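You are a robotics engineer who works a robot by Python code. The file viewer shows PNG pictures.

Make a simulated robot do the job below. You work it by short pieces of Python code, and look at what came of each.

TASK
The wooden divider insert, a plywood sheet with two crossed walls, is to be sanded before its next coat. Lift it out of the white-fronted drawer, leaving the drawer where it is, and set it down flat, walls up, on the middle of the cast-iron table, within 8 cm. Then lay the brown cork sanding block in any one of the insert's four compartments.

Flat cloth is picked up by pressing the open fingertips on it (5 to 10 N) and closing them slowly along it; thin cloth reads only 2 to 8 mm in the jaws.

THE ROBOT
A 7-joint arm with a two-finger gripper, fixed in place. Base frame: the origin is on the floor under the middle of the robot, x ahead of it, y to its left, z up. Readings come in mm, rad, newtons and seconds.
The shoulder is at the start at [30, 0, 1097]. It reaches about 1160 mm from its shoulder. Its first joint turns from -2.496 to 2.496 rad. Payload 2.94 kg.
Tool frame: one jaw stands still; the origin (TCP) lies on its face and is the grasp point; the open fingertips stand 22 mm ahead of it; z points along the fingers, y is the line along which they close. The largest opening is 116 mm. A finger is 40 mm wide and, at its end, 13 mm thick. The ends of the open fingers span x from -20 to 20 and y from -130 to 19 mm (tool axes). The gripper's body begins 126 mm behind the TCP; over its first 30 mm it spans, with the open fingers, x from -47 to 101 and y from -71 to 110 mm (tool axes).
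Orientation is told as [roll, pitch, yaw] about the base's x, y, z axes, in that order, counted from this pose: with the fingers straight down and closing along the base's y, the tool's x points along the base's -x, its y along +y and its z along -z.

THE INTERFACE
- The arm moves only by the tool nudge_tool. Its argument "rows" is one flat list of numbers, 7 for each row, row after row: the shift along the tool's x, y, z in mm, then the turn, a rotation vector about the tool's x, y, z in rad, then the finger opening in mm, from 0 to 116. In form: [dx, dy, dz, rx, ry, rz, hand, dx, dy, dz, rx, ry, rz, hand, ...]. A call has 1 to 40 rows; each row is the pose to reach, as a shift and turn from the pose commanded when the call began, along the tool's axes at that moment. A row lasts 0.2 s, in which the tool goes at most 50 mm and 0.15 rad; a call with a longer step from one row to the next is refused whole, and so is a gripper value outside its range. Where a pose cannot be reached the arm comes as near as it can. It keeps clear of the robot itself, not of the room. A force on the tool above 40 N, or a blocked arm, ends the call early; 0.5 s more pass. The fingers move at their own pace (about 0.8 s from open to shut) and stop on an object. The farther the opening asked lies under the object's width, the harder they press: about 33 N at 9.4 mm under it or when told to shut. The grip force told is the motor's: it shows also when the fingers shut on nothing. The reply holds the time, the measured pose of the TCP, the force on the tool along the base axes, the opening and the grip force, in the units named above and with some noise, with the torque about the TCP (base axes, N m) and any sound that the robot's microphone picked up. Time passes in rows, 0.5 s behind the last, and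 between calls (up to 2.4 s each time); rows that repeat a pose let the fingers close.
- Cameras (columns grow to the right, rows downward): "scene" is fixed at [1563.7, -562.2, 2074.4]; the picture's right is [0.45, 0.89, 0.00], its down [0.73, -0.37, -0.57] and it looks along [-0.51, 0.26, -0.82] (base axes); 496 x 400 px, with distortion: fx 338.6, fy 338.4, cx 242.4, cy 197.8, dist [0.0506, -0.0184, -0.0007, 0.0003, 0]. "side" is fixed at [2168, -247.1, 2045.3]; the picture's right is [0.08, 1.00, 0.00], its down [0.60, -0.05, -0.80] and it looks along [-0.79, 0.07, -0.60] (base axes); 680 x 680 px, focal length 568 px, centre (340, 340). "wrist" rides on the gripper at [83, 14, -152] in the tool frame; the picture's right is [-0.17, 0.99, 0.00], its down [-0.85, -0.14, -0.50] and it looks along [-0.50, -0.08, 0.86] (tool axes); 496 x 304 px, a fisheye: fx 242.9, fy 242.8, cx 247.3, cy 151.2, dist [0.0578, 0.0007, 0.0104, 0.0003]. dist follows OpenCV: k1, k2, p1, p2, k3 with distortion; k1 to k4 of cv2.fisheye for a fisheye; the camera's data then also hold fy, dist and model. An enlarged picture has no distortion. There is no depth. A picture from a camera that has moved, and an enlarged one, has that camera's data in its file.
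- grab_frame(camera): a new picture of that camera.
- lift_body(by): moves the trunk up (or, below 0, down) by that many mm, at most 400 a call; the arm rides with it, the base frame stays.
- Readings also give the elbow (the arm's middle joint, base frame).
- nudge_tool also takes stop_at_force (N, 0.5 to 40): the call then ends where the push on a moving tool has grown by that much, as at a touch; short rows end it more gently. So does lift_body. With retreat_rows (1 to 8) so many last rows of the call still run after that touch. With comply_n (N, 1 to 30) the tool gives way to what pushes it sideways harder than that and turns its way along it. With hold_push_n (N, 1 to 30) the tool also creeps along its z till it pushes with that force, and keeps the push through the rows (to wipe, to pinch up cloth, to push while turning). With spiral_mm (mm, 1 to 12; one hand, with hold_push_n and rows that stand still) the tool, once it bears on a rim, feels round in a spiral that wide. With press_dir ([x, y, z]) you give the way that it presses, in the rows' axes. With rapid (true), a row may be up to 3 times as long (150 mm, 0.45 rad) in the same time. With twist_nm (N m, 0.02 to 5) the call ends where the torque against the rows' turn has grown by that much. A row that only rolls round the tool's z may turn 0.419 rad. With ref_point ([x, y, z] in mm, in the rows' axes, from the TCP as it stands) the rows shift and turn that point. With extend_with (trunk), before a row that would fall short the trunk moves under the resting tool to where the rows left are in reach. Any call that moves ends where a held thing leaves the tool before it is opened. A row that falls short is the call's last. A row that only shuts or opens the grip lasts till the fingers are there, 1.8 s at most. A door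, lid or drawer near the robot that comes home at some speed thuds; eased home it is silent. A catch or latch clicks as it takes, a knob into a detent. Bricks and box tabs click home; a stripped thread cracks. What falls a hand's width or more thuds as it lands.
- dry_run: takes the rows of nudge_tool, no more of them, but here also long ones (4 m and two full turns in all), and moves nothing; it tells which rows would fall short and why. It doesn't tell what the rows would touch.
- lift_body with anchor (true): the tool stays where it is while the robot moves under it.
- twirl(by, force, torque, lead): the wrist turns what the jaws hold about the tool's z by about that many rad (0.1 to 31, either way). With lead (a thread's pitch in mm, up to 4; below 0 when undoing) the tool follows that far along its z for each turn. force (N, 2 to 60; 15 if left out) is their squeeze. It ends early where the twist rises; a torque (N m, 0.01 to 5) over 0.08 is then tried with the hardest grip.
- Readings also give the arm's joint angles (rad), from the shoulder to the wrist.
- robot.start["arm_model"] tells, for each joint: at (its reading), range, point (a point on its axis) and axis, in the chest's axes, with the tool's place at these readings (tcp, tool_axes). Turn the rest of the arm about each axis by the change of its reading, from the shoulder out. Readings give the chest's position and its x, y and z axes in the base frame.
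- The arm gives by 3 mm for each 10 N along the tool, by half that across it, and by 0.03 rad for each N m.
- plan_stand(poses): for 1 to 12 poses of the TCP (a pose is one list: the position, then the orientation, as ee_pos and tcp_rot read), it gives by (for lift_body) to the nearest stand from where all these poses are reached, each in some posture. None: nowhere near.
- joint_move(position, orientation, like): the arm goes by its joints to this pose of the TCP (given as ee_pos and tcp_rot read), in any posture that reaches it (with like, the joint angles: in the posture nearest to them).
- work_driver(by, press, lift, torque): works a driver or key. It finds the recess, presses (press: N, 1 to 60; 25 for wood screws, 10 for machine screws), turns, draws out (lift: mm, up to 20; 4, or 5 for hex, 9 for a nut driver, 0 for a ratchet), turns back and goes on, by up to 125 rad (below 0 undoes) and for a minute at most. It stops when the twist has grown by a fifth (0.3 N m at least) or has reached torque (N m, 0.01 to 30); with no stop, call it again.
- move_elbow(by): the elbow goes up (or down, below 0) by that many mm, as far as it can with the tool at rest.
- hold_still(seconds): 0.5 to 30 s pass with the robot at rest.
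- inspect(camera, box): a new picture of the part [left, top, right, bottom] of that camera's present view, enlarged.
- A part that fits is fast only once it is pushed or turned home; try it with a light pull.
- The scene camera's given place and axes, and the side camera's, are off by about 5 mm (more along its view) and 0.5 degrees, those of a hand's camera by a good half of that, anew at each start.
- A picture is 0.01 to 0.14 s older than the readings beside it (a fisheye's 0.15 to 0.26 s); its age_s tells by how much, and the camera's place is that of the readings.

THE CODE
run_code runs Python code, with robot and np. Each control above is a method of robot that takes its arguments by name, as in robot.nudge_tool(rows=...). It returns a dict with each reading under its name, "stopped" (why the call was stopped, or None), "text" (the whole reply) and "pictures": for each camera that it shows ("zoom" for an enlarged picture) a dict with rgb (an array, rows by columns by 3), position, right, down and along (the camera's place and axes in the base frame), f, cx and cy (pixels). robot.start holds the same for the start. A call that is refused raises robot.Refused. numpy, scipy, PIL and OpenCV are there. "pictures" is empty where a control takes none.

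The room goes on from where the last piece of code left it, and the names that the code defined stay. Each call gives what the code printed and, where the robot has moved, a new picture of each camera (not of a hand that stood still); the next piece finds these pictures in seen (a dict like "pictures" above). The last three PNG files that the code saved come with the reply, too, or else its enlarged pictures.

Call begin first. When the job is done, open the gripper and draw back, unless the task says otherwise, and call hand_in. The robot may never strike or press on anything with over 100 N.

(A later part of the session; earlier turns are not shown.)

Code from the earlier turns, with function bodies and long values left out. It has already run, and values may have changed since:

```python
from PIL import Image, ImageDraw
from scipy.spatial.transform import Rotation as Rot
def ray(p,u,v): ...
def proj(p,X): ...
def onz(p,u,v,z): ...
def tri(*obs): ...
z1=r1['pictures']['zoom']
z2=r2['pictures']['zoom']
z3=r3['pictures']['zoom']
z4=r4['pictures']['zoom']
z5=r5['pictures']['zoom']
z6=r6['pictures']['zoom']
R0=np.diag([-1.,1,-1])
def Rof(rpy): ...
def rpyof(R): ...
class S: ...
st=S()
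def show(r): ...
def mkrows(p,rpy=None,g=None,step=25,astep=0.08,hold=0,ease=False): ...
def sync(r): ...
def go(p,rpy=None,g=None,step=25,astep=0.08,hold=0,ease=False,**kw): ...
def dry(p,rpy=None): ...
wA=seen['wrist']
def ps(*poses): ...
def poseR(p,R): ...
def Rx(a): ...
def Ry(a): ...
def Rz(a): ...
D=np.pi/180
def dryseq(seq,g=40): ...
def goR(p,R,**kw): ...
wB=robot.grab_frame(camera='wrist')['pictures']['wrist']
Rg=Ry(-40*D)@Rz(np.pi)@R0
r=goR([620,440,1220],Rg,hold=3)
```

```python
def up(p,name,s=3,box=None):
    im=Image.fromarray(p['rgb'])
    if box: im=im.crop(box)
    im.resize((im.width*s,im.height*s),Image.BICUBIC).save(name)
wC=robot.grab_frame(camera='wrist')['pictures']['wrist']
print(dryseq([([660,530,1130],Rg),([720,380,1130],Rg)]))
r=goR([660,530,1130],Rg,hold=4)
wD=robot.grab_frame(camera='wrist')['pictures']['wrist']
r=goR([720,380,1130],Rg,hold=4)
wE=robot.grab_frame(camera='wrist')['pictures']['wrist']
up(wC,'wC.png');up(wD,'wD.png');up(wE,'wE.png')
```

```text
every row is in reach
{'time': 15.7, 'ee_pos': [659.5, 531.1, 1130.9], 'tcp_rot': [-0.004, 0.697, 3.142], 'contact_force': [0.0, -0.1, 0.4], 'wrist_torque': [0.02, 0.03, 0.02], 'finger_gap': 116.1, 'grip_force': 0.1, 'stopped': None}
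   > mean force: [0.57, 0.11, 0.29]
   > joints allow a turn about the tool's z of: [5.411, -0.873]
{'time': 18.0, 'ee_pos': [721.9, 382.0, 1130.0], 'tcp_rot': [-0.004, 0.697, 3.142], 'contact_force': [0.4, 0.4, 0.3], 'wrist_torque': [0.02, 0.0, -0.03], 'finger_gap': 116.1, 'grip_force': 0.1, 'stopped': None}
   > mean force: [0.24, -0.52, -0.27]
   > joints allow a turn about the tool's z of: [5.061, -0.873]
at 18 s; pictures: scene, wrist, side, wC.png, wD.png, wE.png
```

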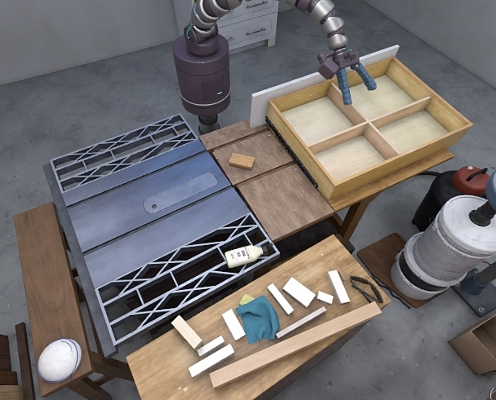

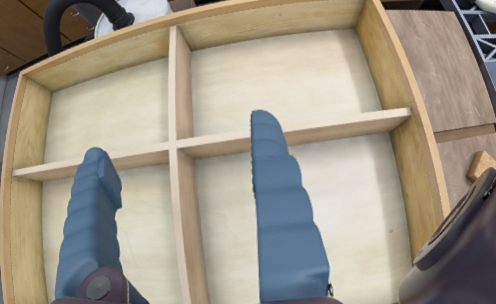

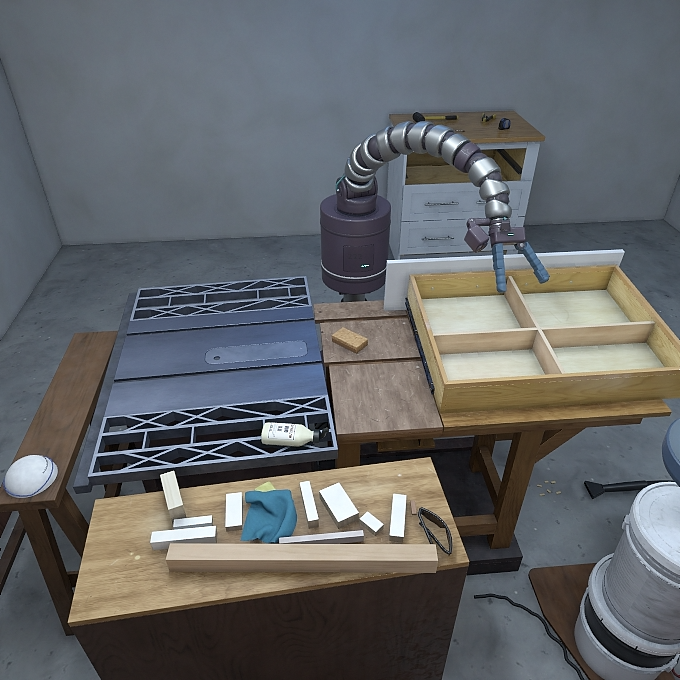

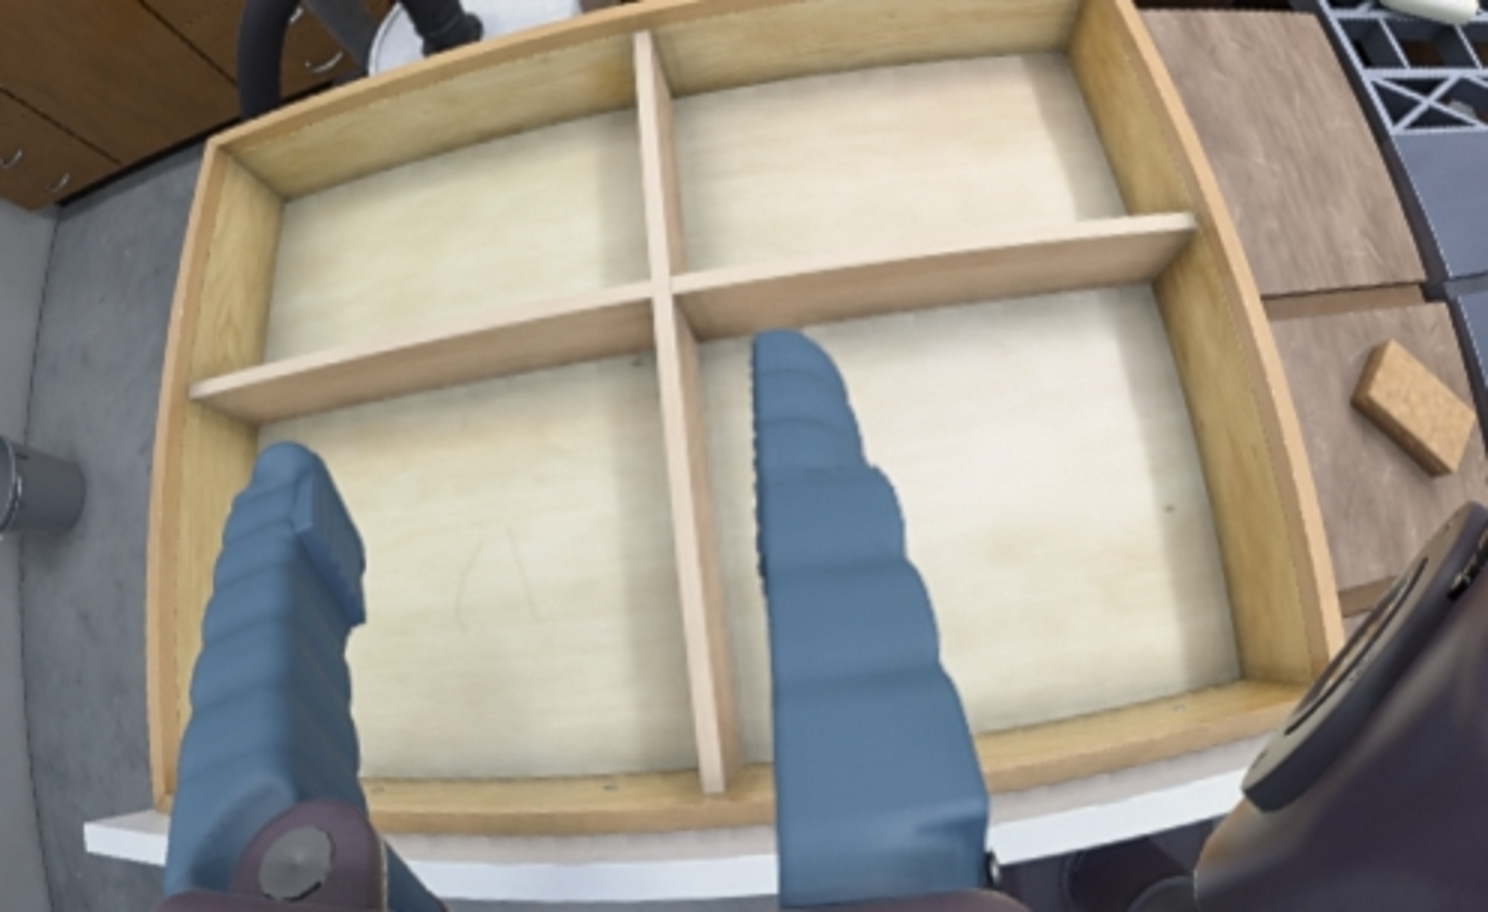

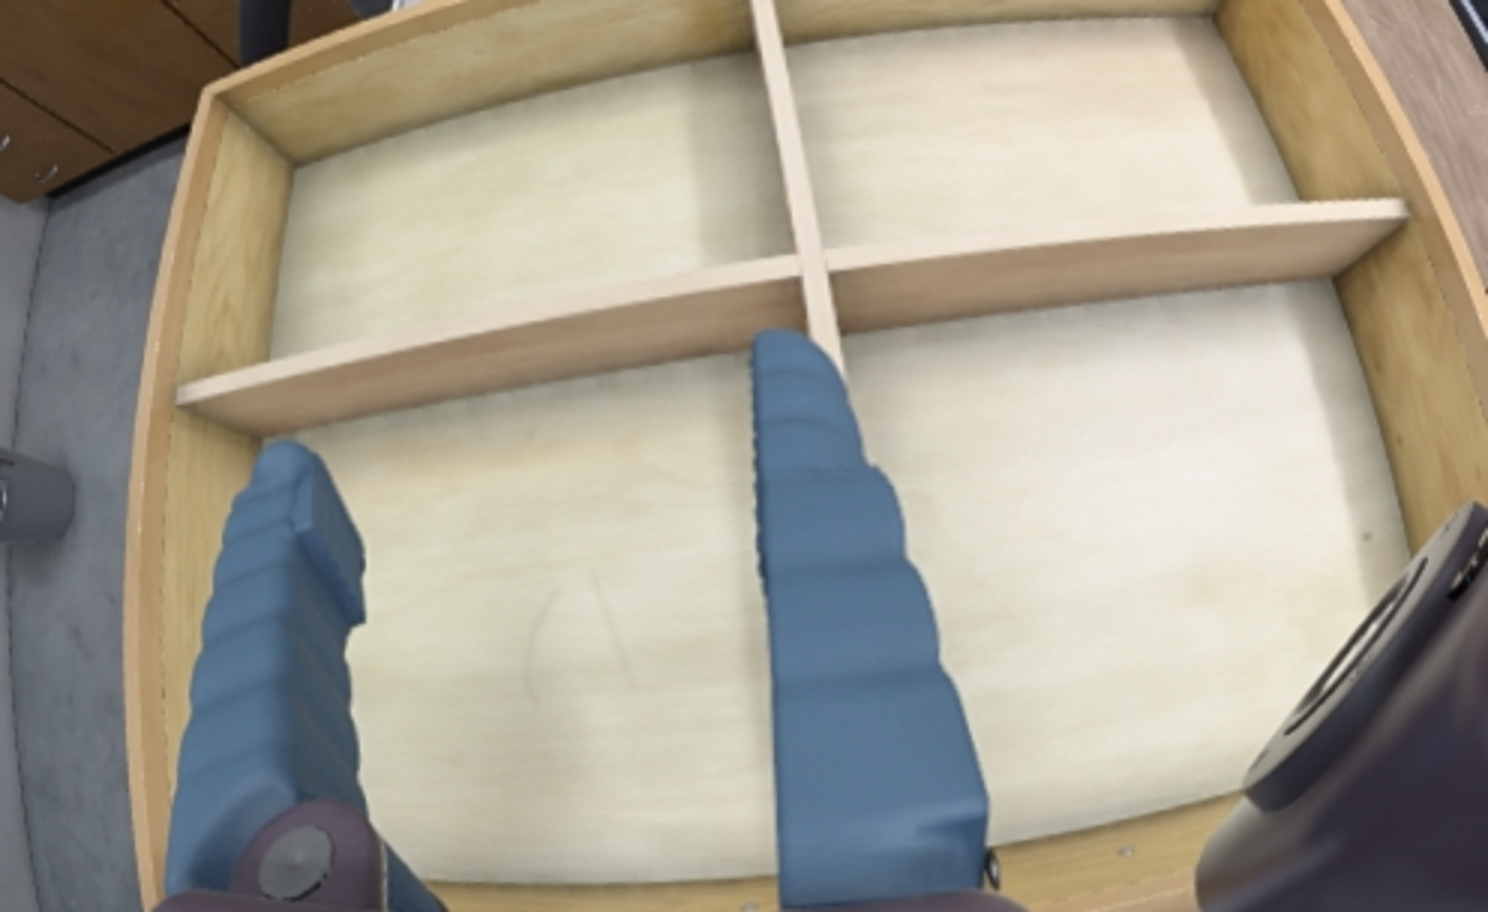

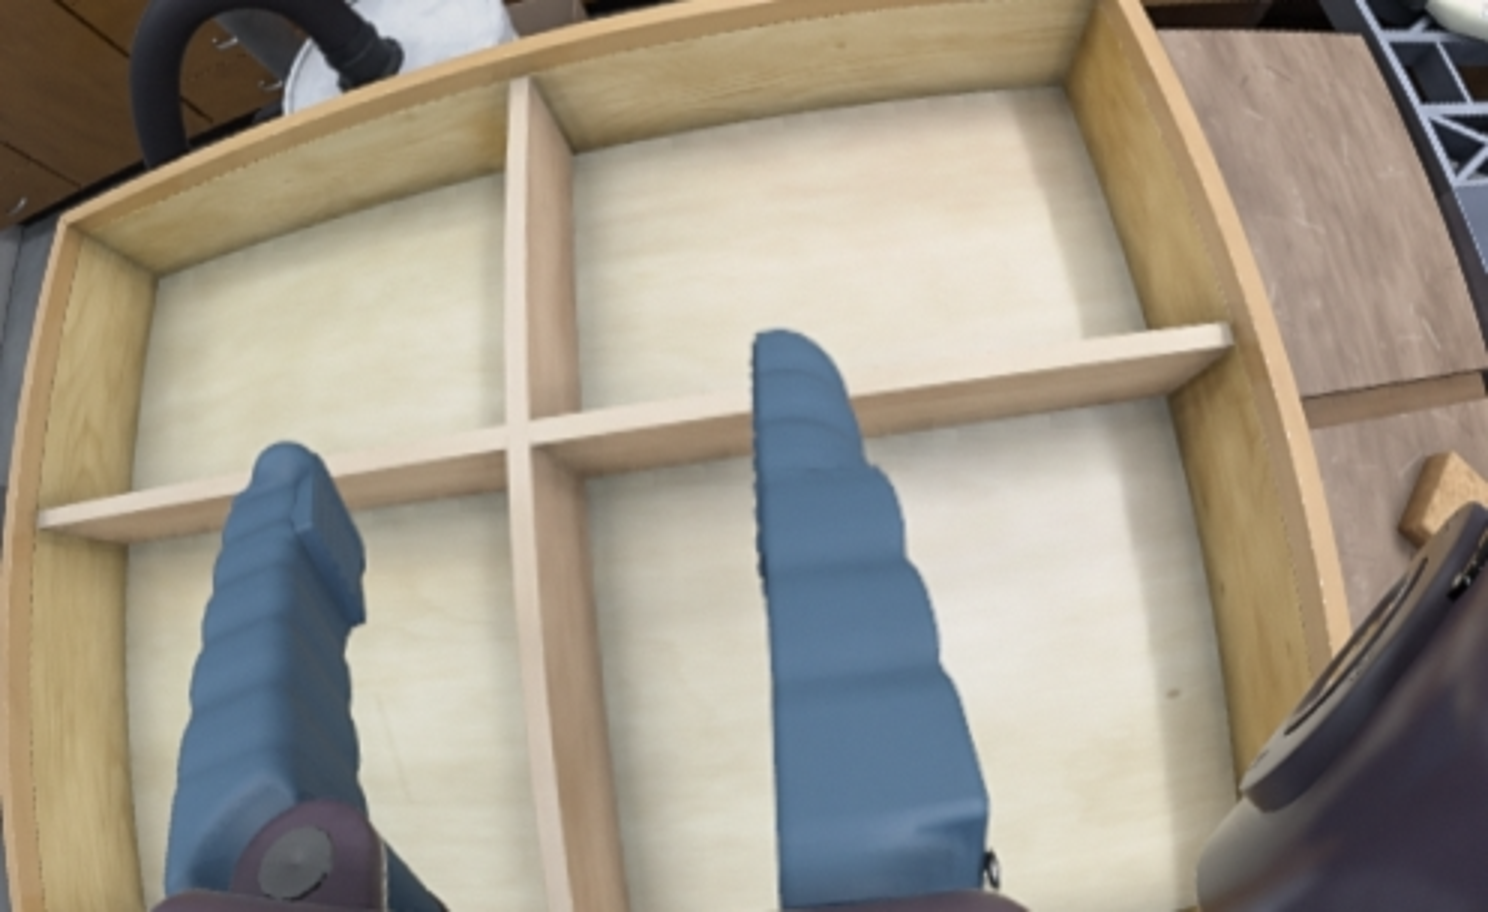

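```python
def o3(p,u,v,s=3): return (p,(u+0.5)/s-0.5,(v+0.5)/s-0.5)
P={
'cross':[o3(wC,662,288),o3(wD,813,262),o3(wE,518,434),o3(wB,249,303,2)],
'+y end':[o3(wC,193,392),o3(wD,179,396),o3(wE,41,519),o3(wB,362,524,2)],
'-y end':[o3(wC,1192,221),o3(wD,1404,208),o3(wE,1229,335)],
'+x end':[o3(wC,642,33),o3(wE,519,79),o3(wB,112,324,2)],
'-x end':[o3(wC,713,792),(wA,299.5,45),(z1,295,196)],
'floor +x+y':[o3(wC,286,201),o3(wD,296,167),o3(wE,158,277),o3(wB,258,482,2)],
'floor +x-y':[o3(wC,1066,53),o3(wD,1215,15),o3(wE,1064,87),o3(wB,48,38,2)],
'floor cross(-x,-y)':[o3(wC,698,341),o3(wE,584,478)],
'floor -y wall':[o3(wC,1153,282),o3(wD,1334,279),o3(wE,1169,395)],
'knot':[o3(wC,1169,509),o3(wD,1367,537),o3(wE,1173,693)],
'drawer top +x+y':[o3(wC,210,138),o3(wD,204,89),o3(wE,61,217)],
}
for k,v in P.items(): print(k,*tri(*v))
```

```text
cross [768.166 500.661 985.537] [2.5, 1.6, 2.8, 6.4]
+y end [770.587 886.183 980.859] [1.8, 1.0, 1.0, 2.9]
-y end [770.457 152.046 982.746] [0.5, 0.2, 0.6]
+x end [980.918 499.181 979.056] [2.4, 3.4, 5.7]
-x end [ 478.889  502.164 1008.431] [4.7, 3.3, 1.7]
floor +x+y [982.114 877.656 895.393] [2.3, 2.1, 2.2, 4.9]
floor +x-y [973.709 160.54  901.787] [3.4, 1.9, 1.3, 3.8]
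floor cross(-x,-y) [756.705 490.196 915.363] [1.3, 1.3]
floor -y wall [759.541 148.157 900.415] [0.9, 0.8, 1.2]
knot [592.648 182.066 911.214] [0.5, 0.5, 1.1]
drawer top +x+y [1007.366  898.287  985.288] [2.4, 2.0, 0.5]
at 18 s; pictures: none, as the robot has not moved
```

```python
from scipy.optimize import least_squares
def corr(p,c,c2=None):
    q=dict(p); M=np.stack([p['right'],p['down'],p['along']],1)
    c=np.array(c)+(0 if c2 is None else c2)
    q['position']=p['position']+M@c[:3]; M2=M@Rot.from_rotvec(c[3:]).as_matrix()
    q['right'],q['down'],q['along']=M2.T; return q
pics={'A':wA,'B':wB,'C':wC,'D':wD,'E':wE,'z1':z1,'z2':z2,'z3':z3,'z4':z4,'z5':z5,'z6':z6}
camof={'z1':'side','z3':'side','z5':'side','z2':'scene','z4':'scene','z6':'scene'}
def s3(n,u,v,s=3): return (n,(u+0.5)/s-0.5,(v+0.5)/s-0.5)
OB={
'cross':[s3('C',662,288),s3('D',813,262),s3('E',518,434),s3('B',249,303,2),('z1',360,314),('z2',258,180)],
'+y':[s3('C',193,392),s3('D',179,396),s3('E',41,519),s3('B',362,524,2),('z1',621,299),('z2',378,133),('A',451,160)],
'-y':[s3('C',1192,221),s3('D',1404,208),s3('E',1229,335),('A',160,203)],
'+x':[s3('C',642,33),s3('E',519,79),s3('B',112,324,2)],
'-x':[s3('C',713,792),('A',299.5,45),('z1',295,196),('z2',186,103)],
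'f++':[s3('C',286,201),s3('D',296,167),s3('E',158,277),s3('B',258,482,2)],
'f+-':[s3('C',1066,53),s3('D',1215,15),s3('E',1064,87),s3('B',48,38,2)],
'f-+':[('z1',513,226),('z2',290,88)],
'f--':[s3('C',1242,679)],
'fc':[s3('C',698,341),s3('E',584,478)],
'fy':[s3('C',1153,282),s3('D',1334,279),s3('E',1169,395)],
'knot':[s3('C',1169,509),s3('D',1367,537),s3('E',1173,693)],
'd++':[s3('C',210,138),s3('D',204,89),s3('E',61,217)],
'd+-':[('z1',145,442),('z2',192,305)],
'd--':[('z1',68,193),('z2',60,138)],
'd-+':[('z1',537,170),('z2',306,54),s3('C',156,808)],
'FL':[('z1',16,160),('z2',28,125)],
'T1':[('z3',179,132),('z4',67,92)],'T2':[('z3',557,104),('z4',262,20)],'T3':[('z3',629,497),('z4',413,233)],'T4':[('z3',64,558),('z4',163,371)],'hole':[('z3',356,290),('z4',222,161)],
'b1':[('z5',243,211),('z6',187,160)],'b2':[('z5',384,277),('z6',297,185)],'b3':[('z5',323,326),('z6',280,233),s3('C',1392,342)],'b4':[('z5',181,257),('z6',168,206)],
'wood':[('z1',143,537),('z2',193,354)],
}
OB['b3']=OB['b3'][:2]
free=['FL','b1','b2','b3','b4','wood']
def model(x):
    cx,cy,yaw,zt,zf,hx,hy,ox,oy,dz,dx,dy,kx,ky,tx,ty,tyaw,tz,ta,tb,hx_,hy_=x[:22]
    R=Rz(yaw);c=np.array([cx,cy,0]);L=lambda a,b,z:c+R@np.array([a,b,z])
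    R2=Rz(tyaw);T=lambda a,b:np.array([tx,ty,tz])+R2@np.array([a,b,0])
    m={'cross':L(ox,oy,zt),'+y':L(ox,hy,zt),'-y':L(ox,-hy,zt),'+x':L(hx,oy,zt),'-x':L(-hx,oy,zt),'f++':L(hx,hy,zf),'f+-':L(hx,-hy,zf),'f-+':L(-hx,hy,zf),'f--':L(-hx,-hy,zf),
    'fc':L(ox-6,oy-6,zf),'fy':L(ox-6,-hy,zf),'knot':np.array([kx,ky,zf]),'d++':L(dx,dy,dz),'d+-':L(dx,-dy,dz),'d--':L(-dx,-dy,dz),'d-+':L(-dx,dy,dz),
    'T1':T(-ta,-tb),'T2':T(-ta,tb),'T3':T(ta,tb),'T4':T(ta,-tb),'hole':np.array([hx_,hy_,tz])}
    for i,k in enumerate(free): m[k]=x[22+3*i:25+3*i]
    return m
n0=22+3*len(free)
wn=['A','B','C','D','E']
def cams(x):
    c={'wrist':x[n0:n0+6],'side':x[n0+6:n0+12],'scene':x[n0+12:n0+18]}
    out={}
    for n,p in pics.items():
        if n in camof: out[n]=corr(p,c[camof[n]])
        else: i=wn.index(n); out[n]=corr(p,c['wrist'],x[n0+18+6*i:n0+24+6*i])
    return out
def res(x,det=False):
    m=model(x);cs=cams(x);r=[]
    for k,obs in OB.items():
        for n,u,v in obs:
            e=proj(cs[n],m[k])[0]-[u,v]
            if det and np.abs(e).max()>1.5: print(k,n,e)
            r+=list(e/(1.0 if n in ('z1','z2','z3','z4') else 2 if n in camof else 0.7))
    r+=list(x[n0:n0+6]/[2,2,2,.004,.004,.004])+list(x[n0+6:n0+18]/([4,4,7,.007,.007,.007]*2))+list(x[n0+18:]/([.8,.8,.8,.002,.002,.002]*len(wn)))
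    return np.array(r)
x0=np.r_[[720,520,0,983,900,258,365,45,-18,995,278,380,592,182,654,-521,0.055,858,470,330,667,-531],[427,66,1062,557,-101,877,636,-23,879,681,-65,880,602,-143,877,1037,149,853],np.zeros(18+6*len(wn))]
sol=least_squares(res,x0,x_scale='jac',loss='soft_l1');x=sol.x
print(dict(zip('cx,cy,yaw,zt,zf,hx,hy,ox,oy,dz,dx,dy,kx,ky,tx,ty,tyaw,tz,ta,tb'.split(','),x[:20].round(3))))
print(x[n0:n0+18].reshape(3,6)); res(x,True); print(sol.cost)
M=model(x)
for k,v in M.items(): print(k,v.round(1))
cw,cside,cscene=x[n0:n0+18].reshape(3,6)
```

```text
{'cx': np.float64(731.364), 'cy': np.float64(521.784), 'yaw': np.float64(-0.004), 'zt': np.float64(984.014), 'zf': np.float64(902.765), 'hx': np.float64(255.862), 'hy': np.float64(362.462), 'ox': np.float64(40.711), 'oy': np.float64(-17.697), 'dz': np.float64(998.483), 'dx': np.float64(274.909), 'dy': np.float64(380.632), 'kx': np.float64(597.723), 'ky': np.float64(185.85), 'tx': np.float64(677.574), 'ty': np.float64(-521.24), 'tyaw': np.float64(0.055), 'tz': np.float64(863.126), 'ta': np.float64(461.213), 'tb': np.float64(328.033)}
[[-0.753  8.399  1.979  0.026 -0.01  -0.003]
 [ 2.052 -6.549 -1.222 -0.01  -0.003  0.001]
 [-0.658 -1.64  -0.256 -0.009  0.005 -0.002]]
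cross z1 [ 1.818 -4.666]
cross z2 [ 1.374 -3.137]
+y D [ 1.969 -0.677]
+y z1 [ 2.521 -2.785]
+y z2 [ 3.1   -3.543]
+y A [2.342 0.65 ]
-x A [-0.588 -2.939]
-x z1 [-0.176  2.556]
-x z2 [-0.546  1.867]
f++ B [0.017 2.451]
f-+ z1 [0.057 5.054]
f-+ z2 [0.726 3.029]
f-- C [-4.78   0.037]
fy C [-1.596  0.099]
fy E [-1.697 -0.162]
d+- z1 [ -0.36  -15.387]
d+- z2 [ 0.144 -4.922]
d-- z1 [-1.848  1.375]
d-- z2 [-1.582 -0.284]
d-+ z1 [-1.347  3.784]
d-+ z2 [-2.342  0.921]
d-+ C [6.64  1.046]
T1 z3 [-1.754 -0.189]
wood z2 [-0.617  2.448]
132.2609279061126
cross [772.  503.9 984. ]
+y [773.4 884.1 984. ]
-y [770.8 159.2 984. ]
+x [987.2 503.2 984. ]
-x [475.4 505.  984. ]
f++ [988.5 883.3 902.8]
f+- [985.9 158.4 902.8]
f-+ [476.8 885.2 902.8]
f-- [474.2 160.3 902.8]
fc [766.  498.  902.8]
fy [764.8 159.2 902.8]
knot [597.7 185.8 902.8]
d++ [1007.7  901.4  998.5]
d+- [1004.9  140.2  998.5]
d-- [455.1 142.2 998.5]
d-+ [457.8 903.4 998.5]
T1 [ 235.2 -874.3  863.1]
T2 [ 198.9 -219.2  863.1]
T3 [1120.  -168.2  863.1]
T4 [1156.2 -823.3  863.1]
hole [ 692.  -531.1  863.1]
FL [ 447.5   61.  1059.7]
b1 [ 578.3 -105.1  877.5]
b2 [656.2 -27.4 880.8]
b3 [700.9 -69.  881.5]
b4 [ 622.5 -146.5  878. ]
wood [1056.9  142.2  859. ]
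at 18 s; pictures: none, as the robot has not moved
```

```python
_model=model
def model(x):
    m=_model(x); c=np.array([x[0],x[1],x[4]]); Rt=Rot.from_rotvec([x[-2],x[-1],0]).as_matrix()
    for k in ('cross','+y','-y','+x','-x','f++','f+-','f-+','f--','fc','fy','knot','d++','d+-','d--','d-+'): m[k]=c+Rt@(m[k]-c)
    return m
def res(x,det=False):
    m=model(x);cs=cams(x);r=[]
    for k,obs in OB.items():
        for n,u,v in obs:
            e=proj(cs[n],m[k])[0]-[u,v]
            if det and np.abs(e).max()>1.5: print(k,n,e)
            r+=list(e/(1.0 if n in ('z1','z2','z3','z4') else 2 if n in camof else 0.7))
    r+=list(x[n0:n0+6]/[2,2,2,.004,.004,.004])+list(x[n0+6:n0+18]/([4,4,7,.007,.007,.007]*2))+list(x[n0+18:-2]/([.8,.8,.8,.002,.002,.002]*len(wn)))
    return np.array(r)
sol=least_squares(res,np.r_[x0,0,0.04],x_scale='jac',loss='soft_l1');x=sol.x
print(dict(zip('cx,cy,yaw,zt,zf,hx,hy,ox,oy,dz,dx,dy,kx,ky,tx,ty,tyaw,tz,ta,tb'.split(','),x[:20].round(3).tolist())),x[-2:])
print(x[n0:n0+18].reshape(3,6)); res(x,True); print(sol.cost)
M=model(x)
for k,v in M.items(): print(k,v.round(1))
cw,cside,cscene=x[n0:n0+18].reshape(3,6)
a=robot.inspect(camera='side',box=[375,250,485,430])
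b=robot.inspect(camera='scene',box=[240,85,350,225])
```

```text
{'cx': 728.362, 'cy': 519.41, 'yaw': 0.0, 'zt': 991.174, 'zf': 912.643, 'hx': 255.88, 'hy': 360.926, 'ox': 36.788, 'oy': -17.02, 'dz': 1008.279, 'dx': 270.092, 'dy': 377.659, 'kx': 595.345, 'ky': 190.699, 'tx': 669.485, 'ty': -518.483, 'tyaw': 0.054, 'tz': 876.914, 'ta': 464.765, 'tb': 326.231} [0.002 0.064]
[[-2.632 -0.569 -0.798  0.002 -0.003 -0.001]
 [ 0.741 -1.408  1.077  0.001 -0.001  0.003]
 [ 0.5    3.367 -2.4    0.002  0.003  0.002]]
d+- z1 [ 0.237 -1.611]
d+- z2 [-0.282  1.512]
wood z2 [-0.597  2.277]
22.479287057871357
cross [770.1 502.2 988.6]
+y [770.  880.2 989.6]
-y [770.3 158.3 987.7]
+x [988.8 502.3 974.6]
-x [ 478.1  502.  1007.4]
f++ [983.6 880.5 897.1]
f+- [983.9 158.6 895.3]
f-+ [472.9 880.2 930. ]
f-- [473.2 158.3 928.1]
fc [759.1 496.4 910.6]
fy [759.2 158.5 909.8]
knot [595.6 190.7 920.4]
d++ [1003.9  897.   991.7]
d+- [1004.2  141.7  989.8]
d-- [ 465.1  141.4 1024.4]
d-+ [ 464.8  896.7 1026.4]
T1 [ 223.1 -869.4  876.9]
T2 [ 187.7 -217.9  876.9]
T3 [1115.9 -167.6  876.9]
T4 [1151.2 -819.1  876.9]
hole [ 685.7 -528.4  876.9]
FL [ 446.7   61.8 1076.4]
b1 [ 575.  -103.8  893.9]
b2 [652.8 -26.7 896.5]
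b3 [697.2 -68.2 896.6]
b4 [ 619.  -145.2  894. ]
wood [1051.8  141.3  870.6]
at 18 s; pictures: 161_zoom.png, 162_zoom.png
```

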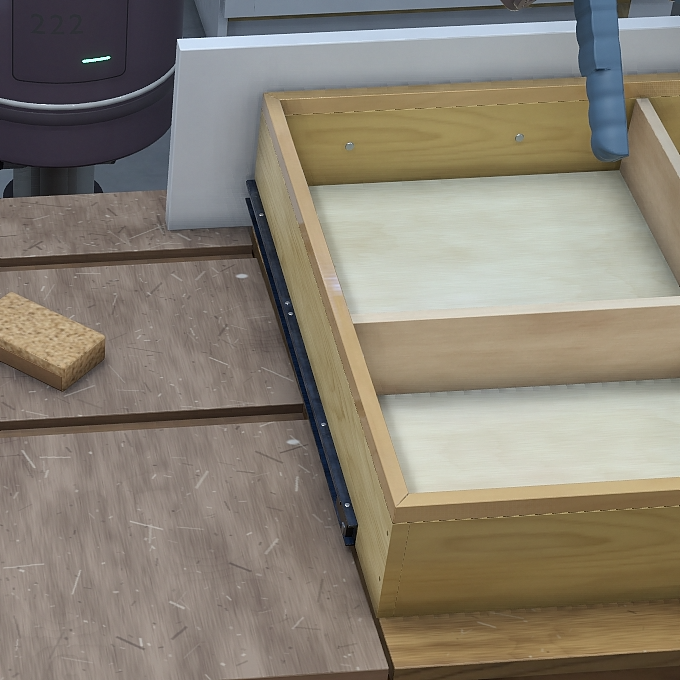

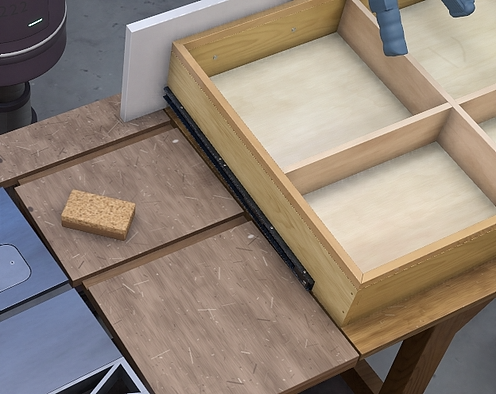

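```python
Rins=Rot.from_rotvec([0.0,0.064,0]).as_matrix(); nrm=Rins[:,2]
cross=M['cross'].copy()
def Lp(a,b,c): return cross+Rins@np.array([a,b,c],float)
Rg=Ry(-38*D)@Rz(np.pi)@R0
G=Lp(-39,-6,-35); print(G)
Rlev=Rins.T@Rg
print(dryseq([(Lp(-50,-14,60),Rg),(Lp(-45,-14,-35),Rg),(G,Rg),(G+[3,3,-3],Rg),(G+nrm*50,Rg),(G+nrm*60,Rlev),([700,0,1010],Rlev),([670,-535,1010],Rlev),([670,-535,915],Rlev)]))
r=goR(Lp(-50,-14,60),Rg,g=40,hold=4); print(r['text'])
wF=robot.grab_frame(camera='wrist')['pictures']['wrist']
def overlay(p,pts,name,s=3,lines=()):
    im=Image.fromarray(p['rgb']).resize((p['rgb'].shape[1]*s,p['rgb'].shape[0]*s),Image.BICUBIC);d=ImageDraw.Draw(im)
    for q in pts:
        u,v=(proj(p,q)[0]+0.5)*s-0.5; d.ellipse([u-3,v-3,u+3,v+3],outline='red')
    for a,b in lines:
        uv=(proj(p,np.linspace(a,b,30))+0.5)*s-0.5
        for u,v in uv: d.ellipse([u-1,v-1,u+1,v+1],fill='red')
    im.save(name)
ln=[(Lp(-290,s*6,0),Lp(220,s*6,0)) for s in (1,-1)]+[(Lp(s*6,-344,0),Lp(s*6,378,0)) for s in (1,-1)]
overlay(corr(wF,cw),[r['ee_pos']],'wF.png',lines=ln)
```

```text
[728.958 496.216 956.176]
every row is in reach
{'time': 20.1, 'ee_pos': [726.4, 491.2, 1050.2], 'tcp_rot': [-0.004, 0.667, -3.14], 'contact_force': [-0.1, -0.5, -0.4], 'wrist_torque': [0.03, 0.01, 0.02], 'finger_gap': 40.2, 'grip_force': 0.1, 'stopped': None}
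   > mean force: [0.33, 0.2, -0.16]
   > joints allow a turn about the tool's z of: [5.411, -0.873]
time: 20.1
ee_pos: [726.4, 491.2, 1050.2]
tcp_rot: [-0.004, 0.667, -3.14]
contact_force: [-0.1, -0.5, -0.4]
mean force: [0.33, 0.2, -0.16]
wrist_torque: [0.03, 0.01, 0.02]
finger_gap: 40.2
grip_force: 0.1
joint angles: [-0.346, 0.487, -0.304, 0.009, -0.497, 0.415, -2.11]
elbow: [386.3, 315.1, 1313.1]
joints allow a turn about the tool's z of: [5.411, -0.873]
trunk travel left (down, up): [-275.0, 215.0]
chest position: [2.4, 1.4, 1179.5]
chest axes: [[1.0, 0.0, -0.0021], [0.0, 1.0, -0.0019], [0.0021, 0.0019, 1.0]]
at 20 s; pictures: scene, wrist, side, wF.png
```

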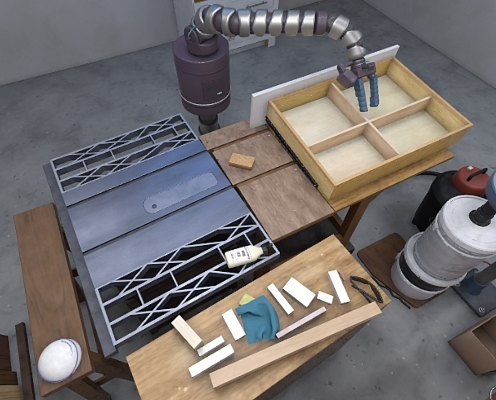

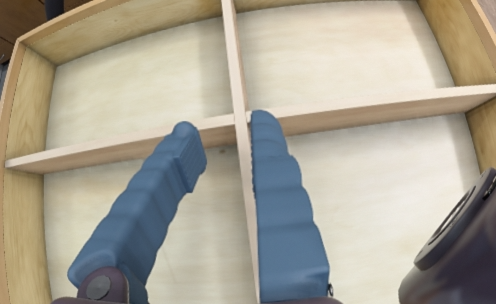

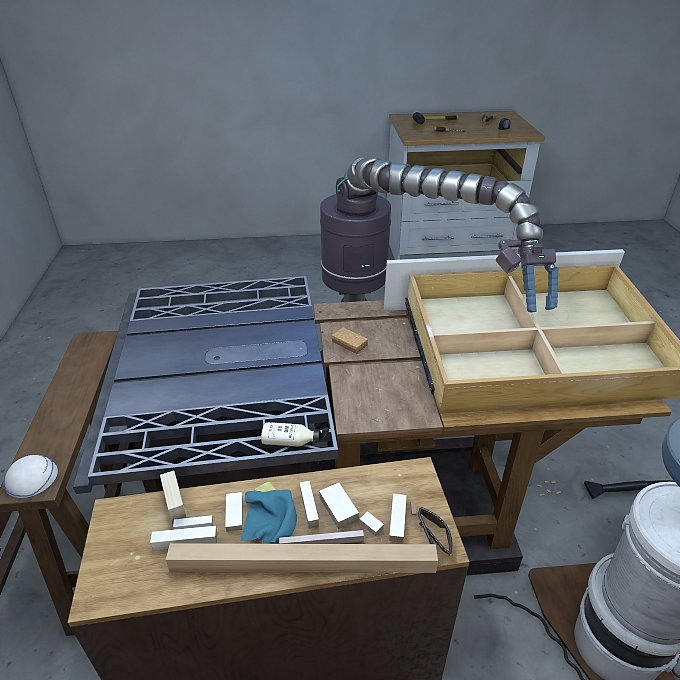

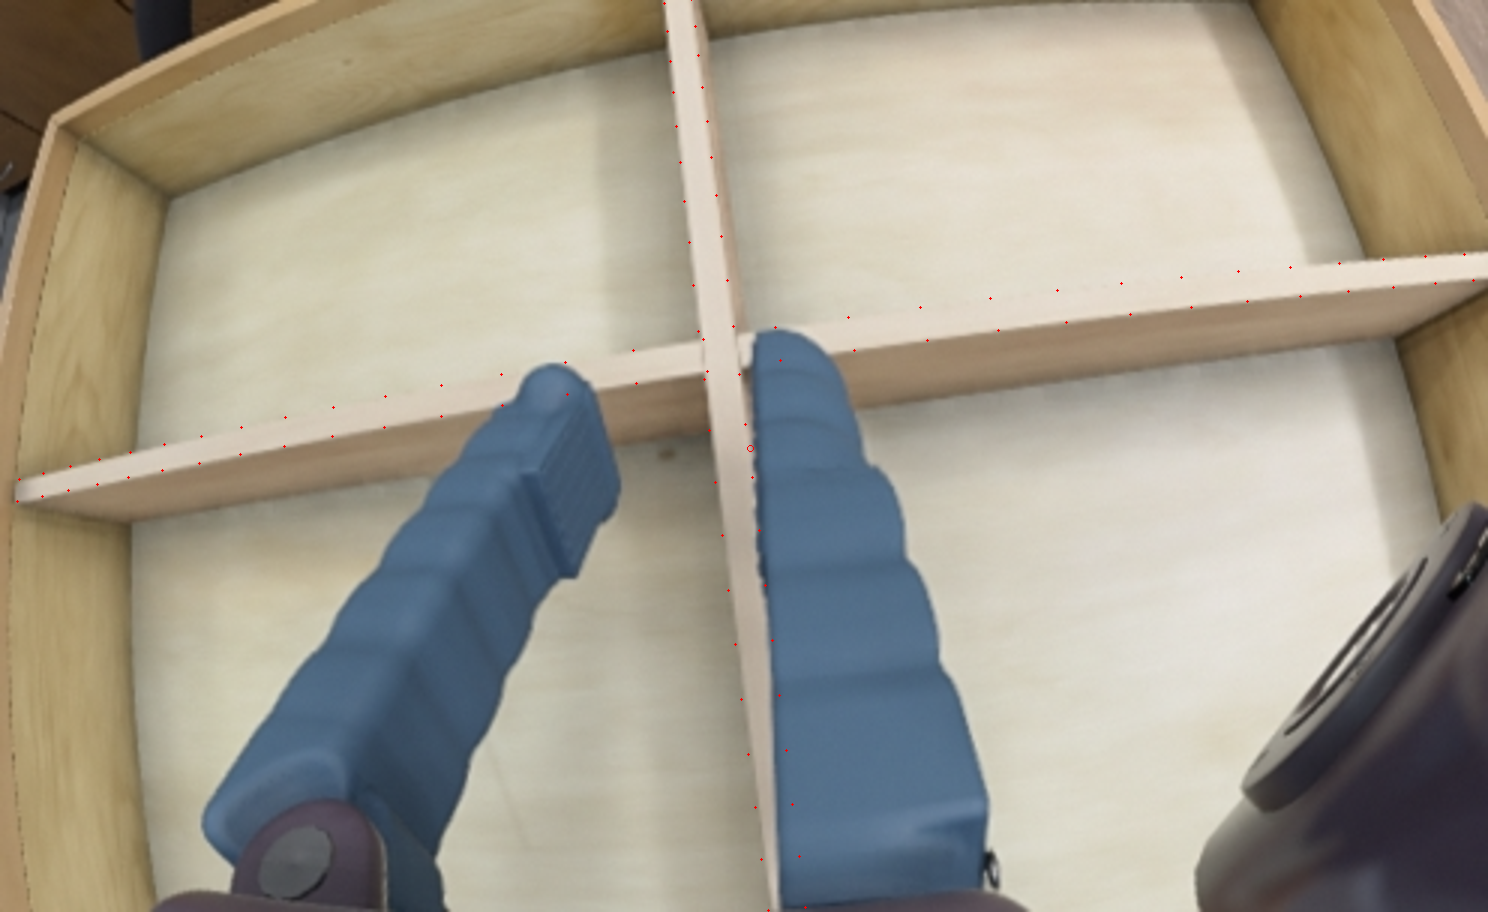

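```python
def meas(n=4):
    ps_=[];Rs=[];F=[];T=[]
    for i in range(n):
        r=robot.hold_still(seconds=0.5); ps_.append(r['ee_pos']);Rs.append(Rof(r['tcp_rot']));F.append(r.get('mean force',r['contact_force']));T.append(r['wrist_torque'])
    p=np.mean(ps_,0);R=Rot.from_matrix(np.array(Rs)).mean().as_matrix()
    print('meas',p,rpyof(R),'F',np.mean(F,0),'T',np.mean(T,0),'gap',r['finger_gap'],r['grip_force'])
    return p,R,np.mean(F,0),np.mean(T,0)
p,R,F0,T0=meas(); st.p,st.R=p,R
r=goR(Lp(-50,-14,-33),Rg,g=40,step=8,hold=3,stop_at_force=4); print(r['text'])
wG=robot.grab_frame(camera='wrist')['pictures']['wrist']
overlay(corr(wG,cw),[r['ee_pos']],'wG.png',lines=ln)
a=robot.inspect(camera='side',box=[470,230,600,360]);Image.fromarray(a['pictures']['zoom']['rgb']).save('a.png')
b=robot.inspect(camera='scene',box=[310,50,420,150]);Image.fromarray(b['pictures']['zoom']['rgb']).save('b.png')
```

```text
meas [ 726.4  491.3 1050.1] [-0.004  0.667 -3.14 ] F [ 0.068  0.07  -0.03 ] T [ 0.013 -0.002 -0.002] gap 40.2 0.0
{'time': 26.6, 'ee_pos': [716.5, 486.3, 961.8], 'tcp_rot': [0.0, 0.659, -3.141], 'contact_force': [-0.2, -0.6, 0.4], 'wrist_torque': [0.0, -0.02, -0.02], 'finger_gap': 40.2, 'grip_force': 0.0, 'stopped': None}
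   > mean force: [-0.07, 0.01, -0.37]
   > joints allow a turn about the tool's z of: [5.236, -1.047]
time: 26.6
ee_pos: [716.5, 486.3, 961.8]
tcp_rot: [0.0, 0.659, -3.141]
contact_force: [-0.2, -0.6, 0.4]
mean force: [-0.07, 0.01, -0.37]
wrist_torque: [0.0, -0.02, -0.02]
finger_gap: 40.2
grip_force: 0.0
joint angles: [-0.314, 0.51, -0.332, 0.049, -0.585, 0.36, -1.967]
elbow: [388.6, 313.0, 1267.3]
joints allow a turn about the tool's z of: [5.236, -1.047]
trunk travel left (down, up): [-275.0, 215.0]
chest position: [2.1, 1.7, 1177.4]
chest axes: [[1.0, 0.0, -0.0021], [0.0, 1.0, -0.0019], [0.0021, 0.0019, 1.0]]
at 27 s; pictures: scene, wrist, side, wG.png, a.png, b.png
```

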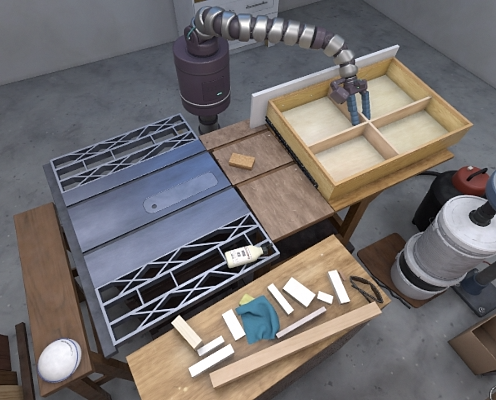

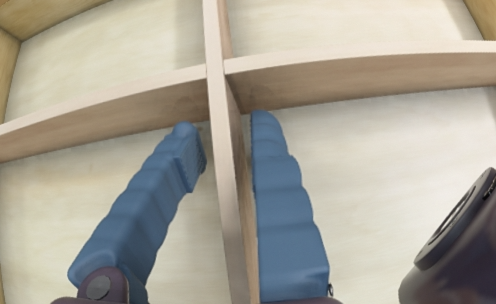

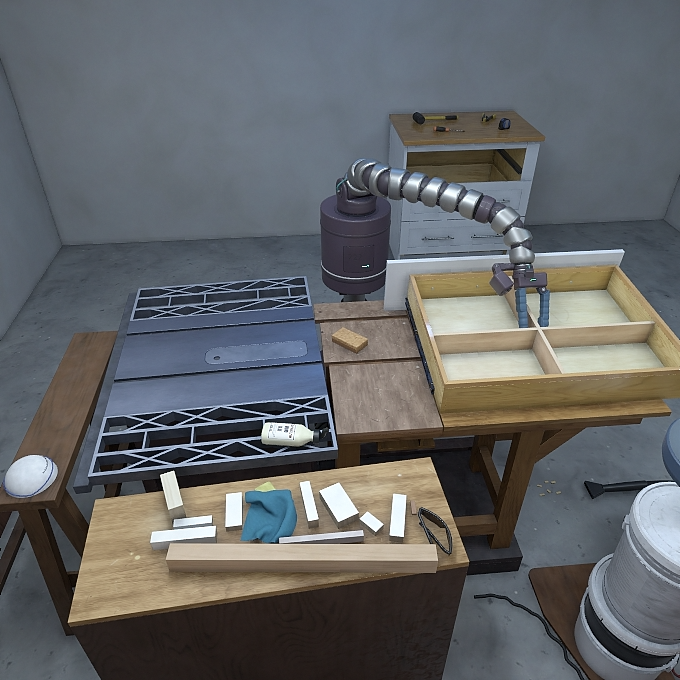

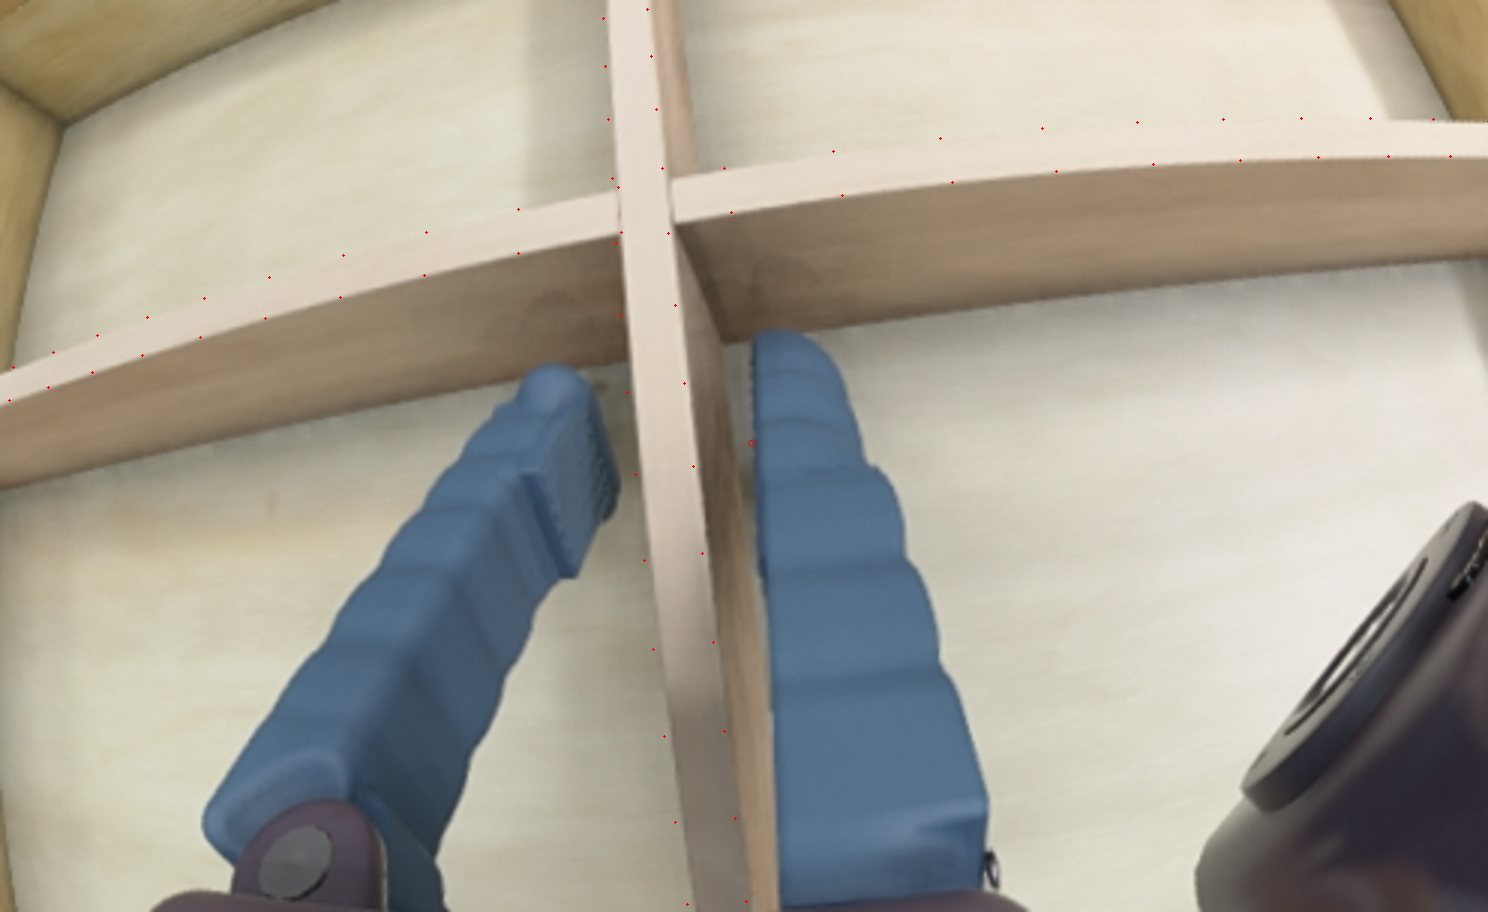

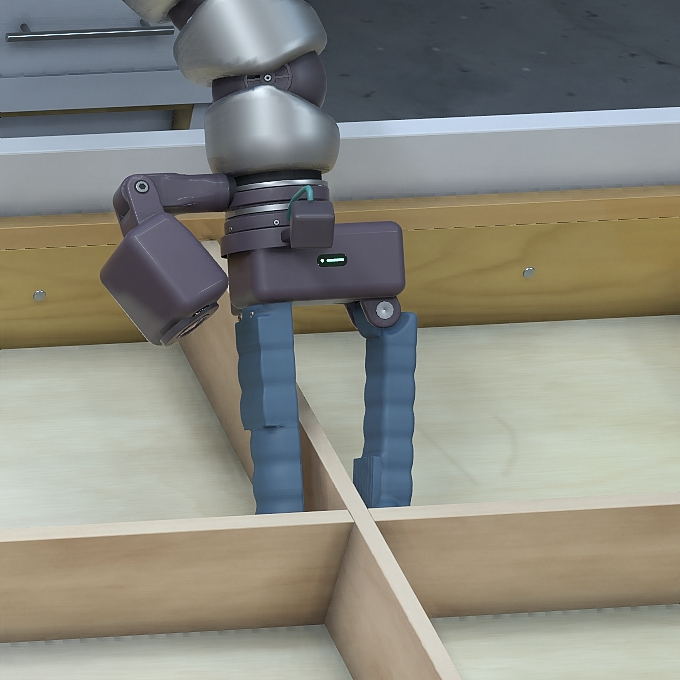

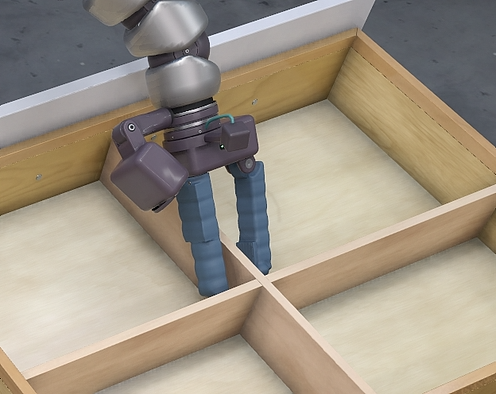

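```python
def loc(p): return Rins.T@(np.array(p)-cross)
p,R,_,_=meas(2); st.p,st.R=p,R; print(loc(p))
r=goR(Lp(-50,-13,-35),Rg,g=28,hold=3)
r=goR(Lp(-33,-13,-35),Rg,g=28,step=1.5,stop_at_force=2.5); print(loc(r['ee_pos']))
p,R,_,_=meas(2); print(loc(p))
```

```text
meas [716.3 486.3 961.7] [ 0.     0.659 -3.141] F [-0.115  0.115  0.055] T [ 0.005 -0.02  -0.025] gap 40.2 0.1
[-51.986 -15.916 -30.297]
{'time': 28.5, 'ee_pos': [716.7, 489.8, 956.9], 'tcp_rot': [0.0, 0.658, -3.139], 'contact_force': [-0.4, -0.3, -0.2], 'wrist_torque': [-0.01, 0.0, 0.0], 'finger_gap': 28.0, 'grip_force': 0.0, 'stopped': None}
   > mean force: [0.07, -0.16, -0.21]
   > joints allow a turn about the tool's z of: [5.236, -1.047]
{'time': 31.4, 'ee_pos': [732.1, 489.9, 956.2], 'tcp_rot': [0.0, 0.667, 3.141], 'contact_force': [0.1, -0.2, -0.1], 'wrist_torque': [0.0, -0.05, 0.02], 'finger_gap': 28.0, 'grip_force': 0.1, 'stopped': "stopped in row 12: the force on the tool changed by as much as was asked; the commanded pose now lies on the row's line, as far along as the tool got"}
   > joints allow a turn about the tool's z of: [5.236, -0.873]
   > stopped in row 12: the force on the tool changed by as much as was asked; the commanded pose now lies on the row's line, as far along as the tool got
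[-35.866 -12.316 -34.775]
meas [732.05 490.15 955.95] [ 0.     0.667 -3.14 ] F [ 0.12  -0.045  0.03 ] T [ 0.01 -0.01  0.01] gap 28.0 0.0
[-35.9   -12.066 -35.028]
at 32 s; pictures: scene, wrist, side
```

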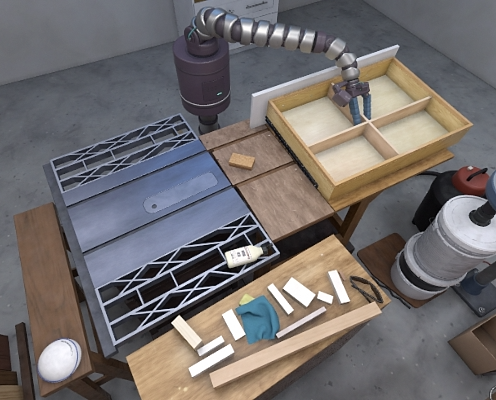

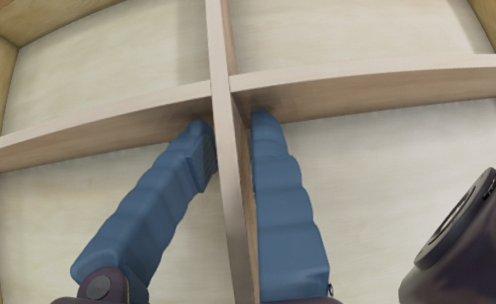

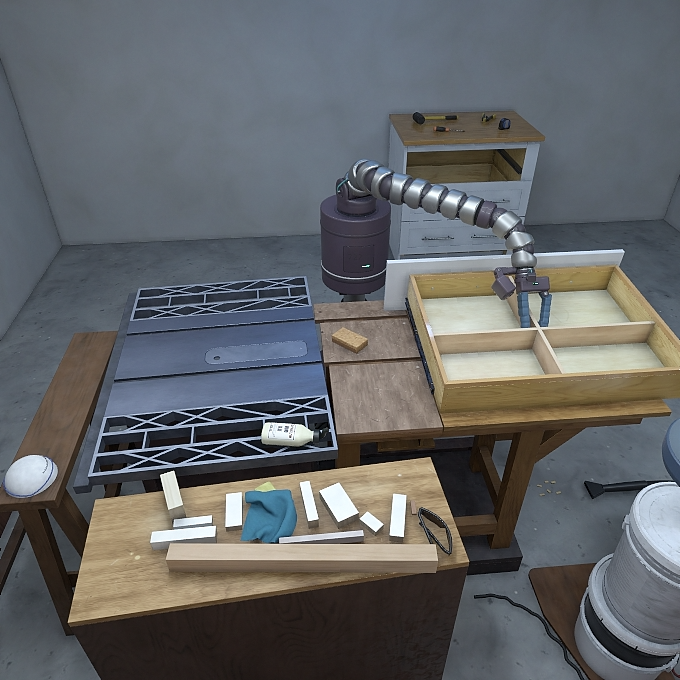

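```python
st.p,st.R=p,R
r=go(p+Rins@[-0.7,9,0],None,step=0.8,stop_at_force=2.0); print(loc(r['ee_pos']))
p,R,_,_=meas(2); print(loc(p))
wH=robot.grab_frame(camera='wrist')['pictures']['wrist']; up(wH,'wH.png')
```

```text
{'time': 33.8, 'ee_pos': [731.5, 491.2, 956.8], 'tcp_rot': [0.0, 0.667, 3.143], 'contact_force': [-1.2, 0.9, 0.2], 'wrist_torque': [0.01, -0.01, 0.04], 'finger_gap': 28.0, 'grip_force': 0.0, 'stopped': "stopped in row 4: the force on the tool changed by as much as was asked; the commanded pose now lies on the row's line, as far along as the tool got"}
   > joints allow a turn about the tool's z of: [5.236, -0.873]
   > stopped in row 4: the force on the tool changed by as much as was asked; the commanded pose now lies on the row's line, as far along as the tool got
[-36.503 -11.016 -34.215]
meas [731.5 491.2 956.8] [ 0.     0.667 -3.14 ] F [-1.155  0.07  -0.14 ] T [ 0.02   0.055 -0.005] gap 28.0 0.1
[-36.503 -11.016 -34.215]
at 35 s; pictures: scene, wrist, side, wH.png
```

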